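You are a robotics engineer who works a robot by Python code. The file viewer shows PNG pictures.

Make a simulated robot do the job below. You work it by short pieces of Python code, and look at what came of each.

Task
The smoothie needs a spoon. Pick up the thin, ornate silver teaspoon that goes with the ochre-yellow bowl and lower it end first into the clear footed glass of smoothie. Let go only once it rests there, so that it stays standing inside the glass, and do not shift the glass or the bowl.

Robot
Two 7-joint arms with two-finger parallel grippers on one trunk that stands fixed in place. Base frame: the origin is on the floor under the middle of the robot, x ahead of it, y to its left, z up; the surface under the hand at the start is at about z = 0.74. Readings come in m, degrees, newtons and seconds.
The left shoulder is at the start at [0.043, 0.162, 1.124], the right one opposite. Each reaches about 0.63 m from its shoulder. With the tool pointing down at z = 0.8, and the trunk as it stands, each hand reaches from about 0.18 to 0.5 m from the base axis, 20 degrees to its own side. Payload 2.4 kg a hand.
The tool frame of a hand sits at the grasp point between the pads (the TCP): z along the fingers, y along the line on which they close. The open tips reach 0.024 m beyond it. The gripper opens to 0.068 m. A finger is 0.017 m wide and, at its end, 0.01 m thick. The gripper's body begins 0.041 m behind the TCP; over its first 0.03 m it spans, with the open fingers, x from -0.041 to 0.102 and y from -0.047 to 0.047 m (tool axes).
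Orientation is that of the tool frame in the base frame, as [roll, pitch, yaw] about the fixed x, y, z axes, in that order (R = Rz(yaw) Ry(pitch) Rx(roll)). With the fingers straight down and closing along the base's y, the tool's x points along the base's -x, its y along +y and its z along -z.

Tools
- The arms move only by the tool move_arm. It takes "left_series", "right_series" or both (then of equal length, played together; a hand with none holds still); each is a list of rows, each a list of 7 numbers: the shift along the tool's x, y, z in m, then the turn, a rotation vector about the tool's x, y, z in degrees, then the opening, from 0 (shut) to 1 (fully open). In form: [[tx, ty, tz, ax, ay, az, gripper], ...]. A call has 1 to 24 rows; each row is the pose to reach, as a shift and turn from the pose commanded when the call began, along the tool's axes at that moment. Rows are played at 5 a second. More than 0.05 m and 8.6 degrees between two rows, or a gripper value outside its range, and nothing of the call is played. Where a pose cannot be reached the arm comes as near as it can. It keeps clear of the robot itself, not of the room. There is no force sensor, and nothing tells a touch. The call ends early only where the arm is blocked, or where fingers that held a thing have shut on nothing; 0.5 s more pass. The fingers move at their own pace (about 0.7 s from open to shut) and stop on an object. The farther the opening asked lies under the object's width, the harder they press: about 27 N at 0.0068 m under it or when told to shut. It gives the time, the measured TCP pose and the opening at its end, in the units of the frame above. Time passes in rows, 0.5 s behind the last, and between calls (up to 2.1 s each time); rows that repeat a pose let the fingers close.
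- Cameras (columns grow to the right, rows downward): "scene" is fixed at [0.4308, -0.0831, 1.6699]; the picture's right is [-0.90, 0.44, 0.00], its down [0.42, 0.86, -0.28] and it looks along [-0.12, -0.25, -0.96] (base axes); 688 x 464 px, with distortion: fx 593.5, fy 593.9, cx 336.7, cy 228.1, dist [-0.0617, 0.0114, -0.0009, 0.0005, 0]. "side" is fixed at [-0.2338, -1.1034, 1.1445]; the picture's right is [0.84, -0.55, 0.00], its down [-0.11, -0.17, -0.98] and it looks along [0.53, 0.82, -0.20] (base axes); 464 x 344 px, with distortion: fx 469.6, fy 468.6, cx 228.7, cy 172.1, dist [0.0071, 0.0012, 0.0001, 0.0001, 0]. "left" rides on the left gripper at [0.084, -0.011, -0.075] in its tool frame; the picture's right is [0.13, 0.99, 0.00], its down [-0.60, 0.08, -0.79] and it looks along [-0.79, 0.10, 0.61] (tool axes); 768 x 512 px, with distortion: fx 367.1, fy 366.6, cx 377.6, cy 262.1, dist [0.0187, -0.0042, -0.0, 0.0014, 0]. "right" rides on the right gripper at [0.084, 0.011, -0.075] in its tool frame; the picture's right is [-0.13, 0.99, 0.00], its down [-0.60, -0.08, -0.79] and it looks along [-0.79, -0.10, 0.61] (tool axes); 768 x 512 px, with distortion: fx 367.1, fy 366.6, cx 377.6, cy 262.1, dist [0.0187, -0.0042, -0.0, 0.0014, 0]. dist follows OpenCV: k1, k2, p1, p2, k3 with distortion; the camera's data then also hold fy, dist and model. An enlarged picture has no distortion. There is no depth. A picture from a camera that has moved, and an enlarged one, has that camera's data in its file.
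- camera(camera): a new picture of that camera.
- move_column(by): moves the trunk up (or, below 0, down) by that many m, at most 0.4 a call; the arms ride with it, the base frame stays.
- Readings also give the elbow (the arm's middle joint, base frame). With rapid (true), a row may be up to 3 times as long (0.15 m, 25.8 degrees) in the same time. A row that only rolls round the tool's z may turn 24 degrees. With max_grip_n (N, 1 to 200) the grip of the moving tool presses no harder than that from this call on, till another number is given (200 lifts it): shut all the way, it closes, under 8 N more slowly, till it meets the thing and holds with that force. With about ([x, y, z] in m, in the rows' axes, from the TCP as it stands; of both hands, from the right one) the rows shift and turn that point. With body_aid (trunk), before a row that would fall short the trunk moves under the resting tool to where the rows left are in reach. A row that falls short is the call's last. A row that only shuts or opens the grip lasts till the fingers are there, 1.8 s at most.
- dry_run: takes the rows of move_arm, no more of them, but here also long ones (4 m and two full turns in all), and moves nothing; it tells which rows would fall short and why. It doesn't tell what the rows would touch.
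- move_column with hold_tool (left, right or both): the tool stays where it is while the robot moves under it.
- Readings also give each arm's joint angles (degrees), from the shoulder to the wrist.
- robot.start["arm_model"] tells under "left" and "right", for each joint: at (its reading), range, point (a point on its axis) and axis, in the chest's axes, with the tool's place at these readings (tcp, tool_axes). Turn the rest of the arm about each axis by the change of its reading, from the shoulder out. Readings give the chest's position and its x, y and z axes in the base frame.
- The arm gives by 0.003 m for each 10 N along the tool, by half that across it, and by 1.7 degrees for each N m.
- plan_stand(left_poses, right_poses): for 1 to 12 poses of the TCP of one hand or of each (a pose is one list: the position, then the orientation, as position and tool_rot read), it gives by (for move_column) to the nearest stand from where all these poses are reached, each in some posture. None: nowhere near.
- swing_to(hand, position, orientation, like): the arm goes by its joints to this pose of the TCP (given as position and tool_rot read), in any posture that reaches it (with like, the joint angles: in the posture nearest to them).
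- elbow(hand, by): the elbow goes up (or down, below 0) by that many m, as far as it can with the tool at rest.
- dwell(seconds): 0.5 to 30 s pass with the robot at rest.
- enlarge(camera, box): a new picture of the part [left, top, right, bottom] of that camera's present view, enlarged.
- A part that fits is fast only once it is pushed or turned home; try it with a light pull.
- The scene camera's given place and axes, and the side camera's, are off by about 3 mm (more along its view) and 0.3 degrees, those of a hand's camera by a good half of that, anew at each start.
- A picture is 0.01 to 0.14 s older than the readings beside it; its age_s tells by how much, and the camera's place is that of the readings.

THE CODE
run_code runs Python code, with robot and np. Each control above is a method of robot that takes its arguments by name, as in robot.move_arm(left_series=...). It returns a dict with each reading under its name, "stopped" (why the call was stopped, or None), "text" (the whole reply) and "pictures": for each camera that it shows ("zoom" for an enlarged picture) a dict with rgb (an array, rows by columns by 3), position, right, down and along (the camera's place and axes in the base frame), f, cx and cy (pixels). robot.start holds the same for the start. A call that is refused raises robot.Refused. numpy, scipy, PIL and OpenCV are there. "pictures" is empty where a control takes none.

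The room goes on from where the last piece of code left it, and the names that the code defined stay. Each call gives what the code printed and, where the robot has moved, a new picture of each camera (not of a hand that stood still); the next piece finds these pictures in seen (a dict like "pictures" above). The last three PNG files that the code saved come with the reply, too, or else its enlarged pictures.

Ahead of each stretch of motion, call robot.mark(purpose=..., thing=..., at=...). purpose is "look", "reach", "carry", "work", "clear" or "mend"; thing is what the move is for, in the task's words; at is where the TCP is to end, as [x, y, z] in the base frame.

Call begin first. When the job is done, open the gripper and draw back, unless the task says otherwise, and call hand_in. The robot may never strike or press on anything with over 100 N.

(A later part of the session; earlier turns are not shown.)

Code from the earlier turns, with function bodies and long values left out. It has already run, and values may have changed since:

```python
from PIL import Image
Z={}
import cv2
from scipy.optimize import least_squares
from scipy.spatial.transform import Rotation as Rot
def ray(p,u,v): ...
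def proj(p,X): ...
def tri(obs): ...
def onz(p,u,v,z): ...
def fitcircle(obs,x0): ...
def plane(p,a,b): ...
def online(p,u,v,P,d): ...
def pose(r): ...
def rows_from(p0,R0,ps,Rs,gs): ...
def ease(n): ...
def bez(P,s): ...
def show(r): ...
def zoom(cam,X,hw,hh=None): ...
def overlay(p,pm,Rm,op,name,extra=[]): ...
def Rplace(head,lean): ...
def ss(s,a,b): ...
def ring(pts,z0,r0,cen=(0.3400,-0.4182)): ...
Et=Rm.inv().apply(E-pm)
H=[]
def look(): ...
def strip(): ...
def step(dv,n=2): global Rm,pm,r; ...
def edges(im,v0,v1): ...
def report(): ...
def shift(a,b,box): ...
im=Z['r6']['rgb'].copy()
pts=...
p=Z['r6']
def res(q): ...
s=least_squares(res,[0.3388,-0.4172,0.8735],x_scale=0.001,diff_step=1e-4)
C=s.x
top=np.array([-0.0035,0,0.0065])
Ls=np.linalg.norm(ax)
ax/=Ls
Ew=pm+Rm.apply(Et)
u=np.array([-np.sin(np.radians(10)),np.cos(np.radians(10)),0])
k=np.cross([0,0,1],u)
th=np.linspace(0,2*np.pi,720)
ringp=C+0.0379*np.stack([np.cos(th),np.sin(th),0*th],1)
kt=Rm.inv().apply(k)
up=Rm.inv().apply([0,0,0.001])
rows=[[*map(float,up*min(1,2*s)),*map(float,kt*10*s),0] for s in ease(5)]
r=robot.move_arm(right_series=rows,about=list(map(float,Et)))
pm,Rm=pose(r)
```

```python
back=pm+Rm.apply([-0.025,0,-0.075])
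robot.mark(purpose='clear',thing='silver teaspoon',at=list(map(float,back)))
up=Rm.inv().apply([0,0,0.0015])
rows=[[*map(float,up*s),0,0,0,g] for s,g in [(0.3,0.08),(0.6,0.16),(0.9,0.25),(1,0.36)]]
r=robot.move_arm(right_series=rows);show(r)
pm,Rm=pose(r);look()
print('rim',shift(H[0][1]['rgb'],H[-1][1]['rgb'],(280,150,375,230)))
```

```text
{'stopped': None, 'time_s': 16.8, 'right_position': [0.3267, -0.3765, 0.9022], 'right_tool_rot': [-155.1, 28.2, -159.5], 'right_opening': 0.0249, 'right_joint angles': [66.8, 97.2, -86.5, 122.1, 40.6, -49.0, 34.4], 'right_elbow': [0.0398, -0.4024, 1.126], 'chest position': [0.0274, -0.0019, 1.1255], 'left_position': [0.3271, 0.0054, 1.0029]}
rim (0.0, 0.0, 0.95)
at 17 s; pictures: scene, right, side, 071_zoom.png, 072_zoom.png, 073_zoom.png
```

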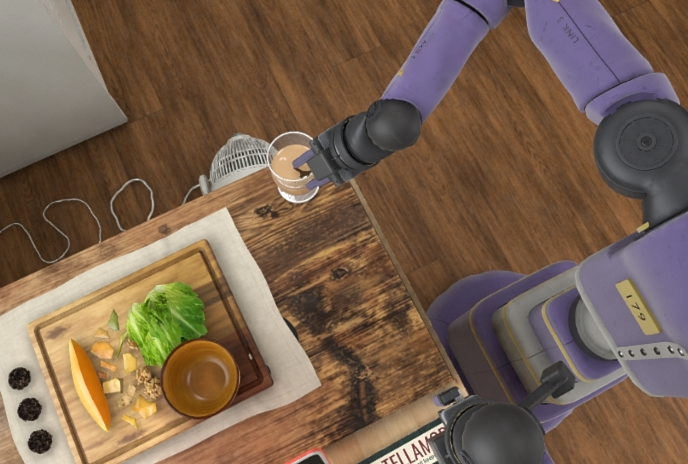

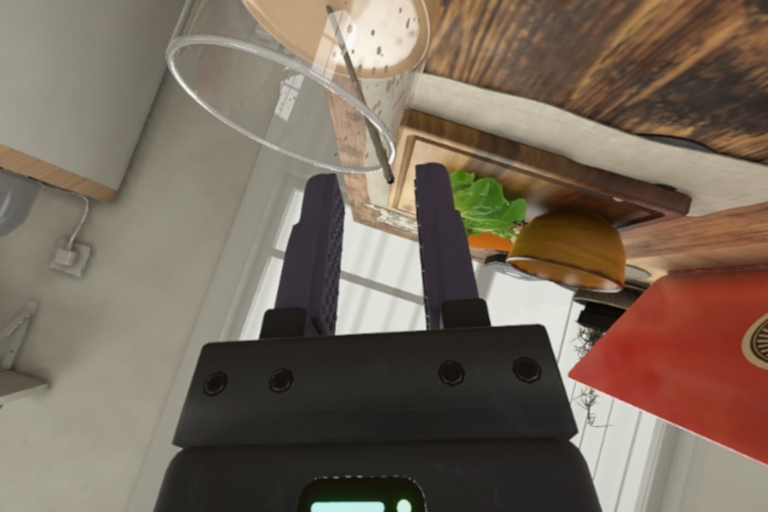

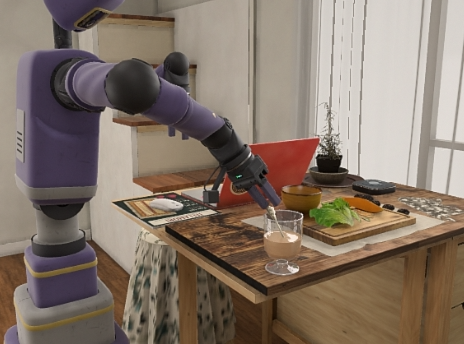

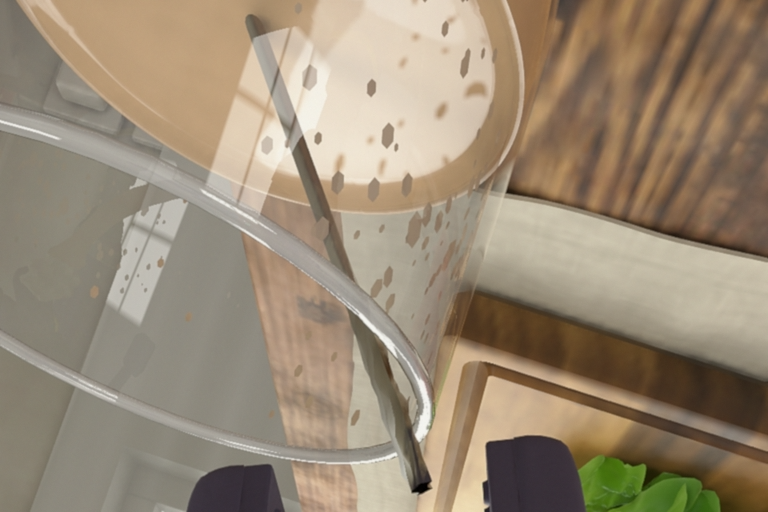

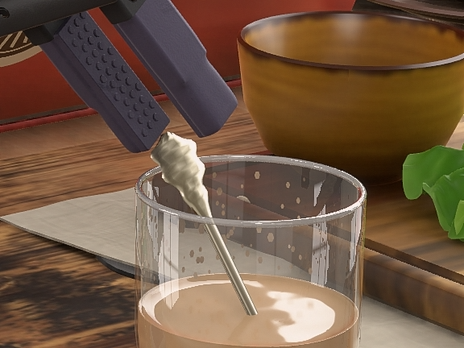

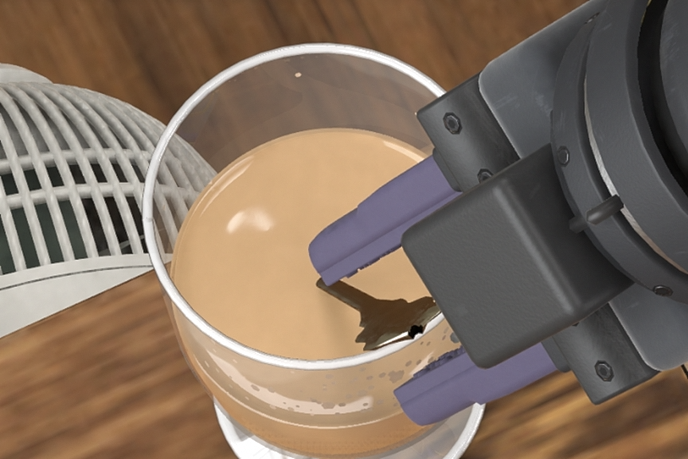

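```python
dv=np.array([-0.035,0.02,0.09])
robot.mark(purpose='clear',thing='silver teaspoon',at=list(map(float,pm+dv)))
t=Rm.inv().apply(dv)
rows=[[*map(float,t*s),0,0,0,float(0.36+0.64*ss(s,0.1,0.9))] for s in ease(7)]
r=robot.move_arm(right_series=rows);show(r)
pm,Rm=pose(r)
Z['s_g2']=robot.enlarge(camera='scene',box=[235,120,355,210])['pictures']['zoom']
Z['d_g4']=robot.enlarge(camera='side',box=[235,200,335,282])['pictures']['zoom']
Z['s_b2']=robot.enlarge(camera='scene',box=[150,325,270,430])['pictures']['zoom']
print('glass foot',shift(Z['d_g']['rgb'],Z['d_g4']['rgb'],(140,245,300,325)),'bowl',shift(Z['s_bowl']['rgb'],Z['s_b2']['rgb'],(140,70,300,400)))
```

```text
{'stopped': None, 'time_s': 18.6, 'right_position': [0.2912, -0.3552, 0.9922], 'right_tool_rot': [-154.9, 28.3, -159.6], 'right_opening': 0.0684, 'right_joint angles': [77.0, 109.9, -75.3, 138.0, 59.5, -63.3, 24.4], 'right_elbow': [-0.0108, -0.3963, 1.1505], 'chest position': [0.0265, -0.0031, 1.1263], 'left_position': [0.327, 0.0055, 1.0029]}
glass foot (0.0, 0.0, 0.96) bowl (0.0, 0.0, 1.0)
at 19 s; pictures: scene, right, side, 076_zoom.png, 077_zoom.png, 078_zoom.png
```

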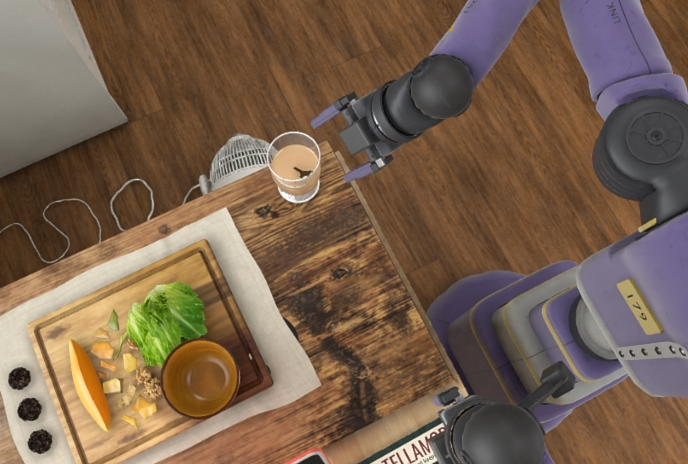

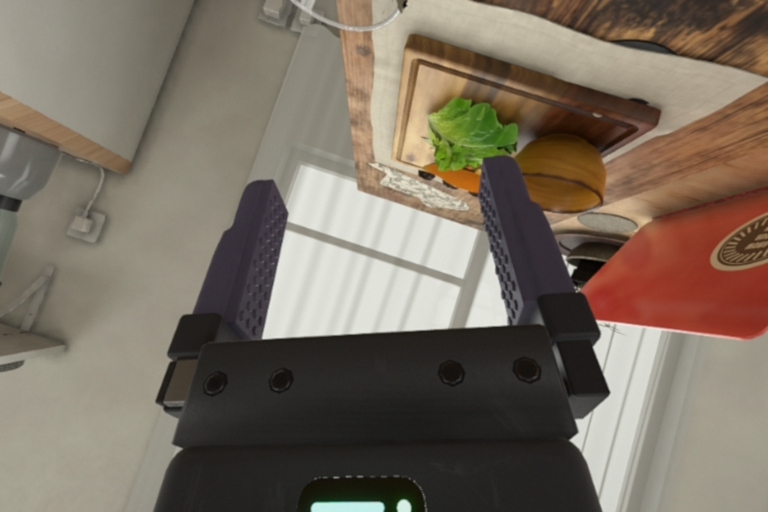

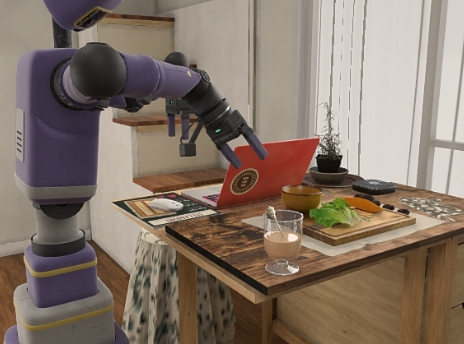

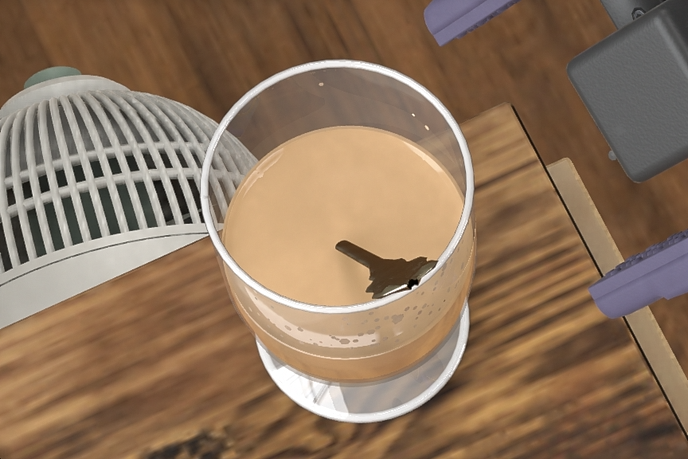

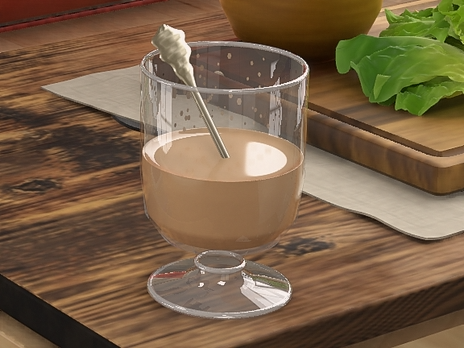

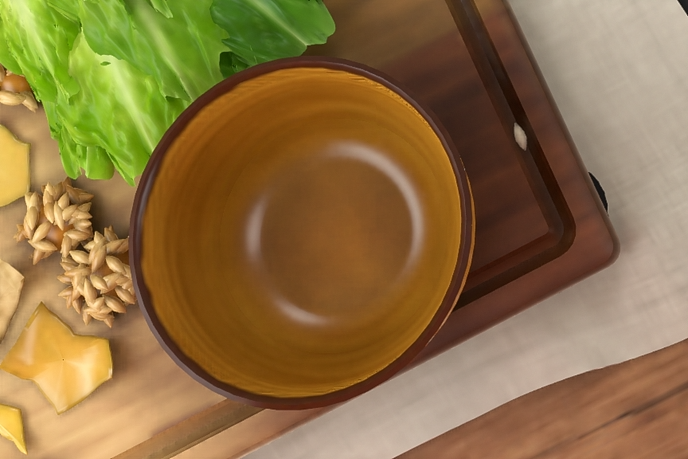

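```python
A,_=tri([(Z['s_g2'],413,284),(Z['d_g4'],164,27)]);B,_=tri([(Z['s_g2'],340,245),(Z['d_g4'],226,157)])
v=(A-B)/np.linalg.norm(A-B);print(A,B,'lean',np.degrees(np.arccos(v[2])),'end',A-0.1114*v)
b=robot.enlarge(camera='side',box=[240,183,320,243])['pictures']['zoom']
print('spoon since release',shift(H[-1][1]['rgb'],b['rgb'],(160,150,265,315)))
```

```text
[ 0.334  -0.3768  0.8835] [ 0.3409 -0.4176  0.8289] lean 37.18901440063183 end [ 0.3453 -0.4432  0.7947]
spoon since release (0.0, 0.0, 0.99)
at 19 s; pictures: 080_zoom.png
```

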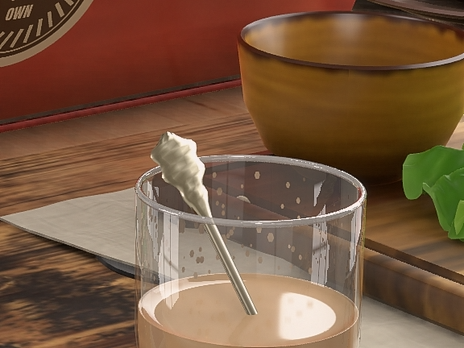

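Request:
hand_in()

```text
Handed in.
```

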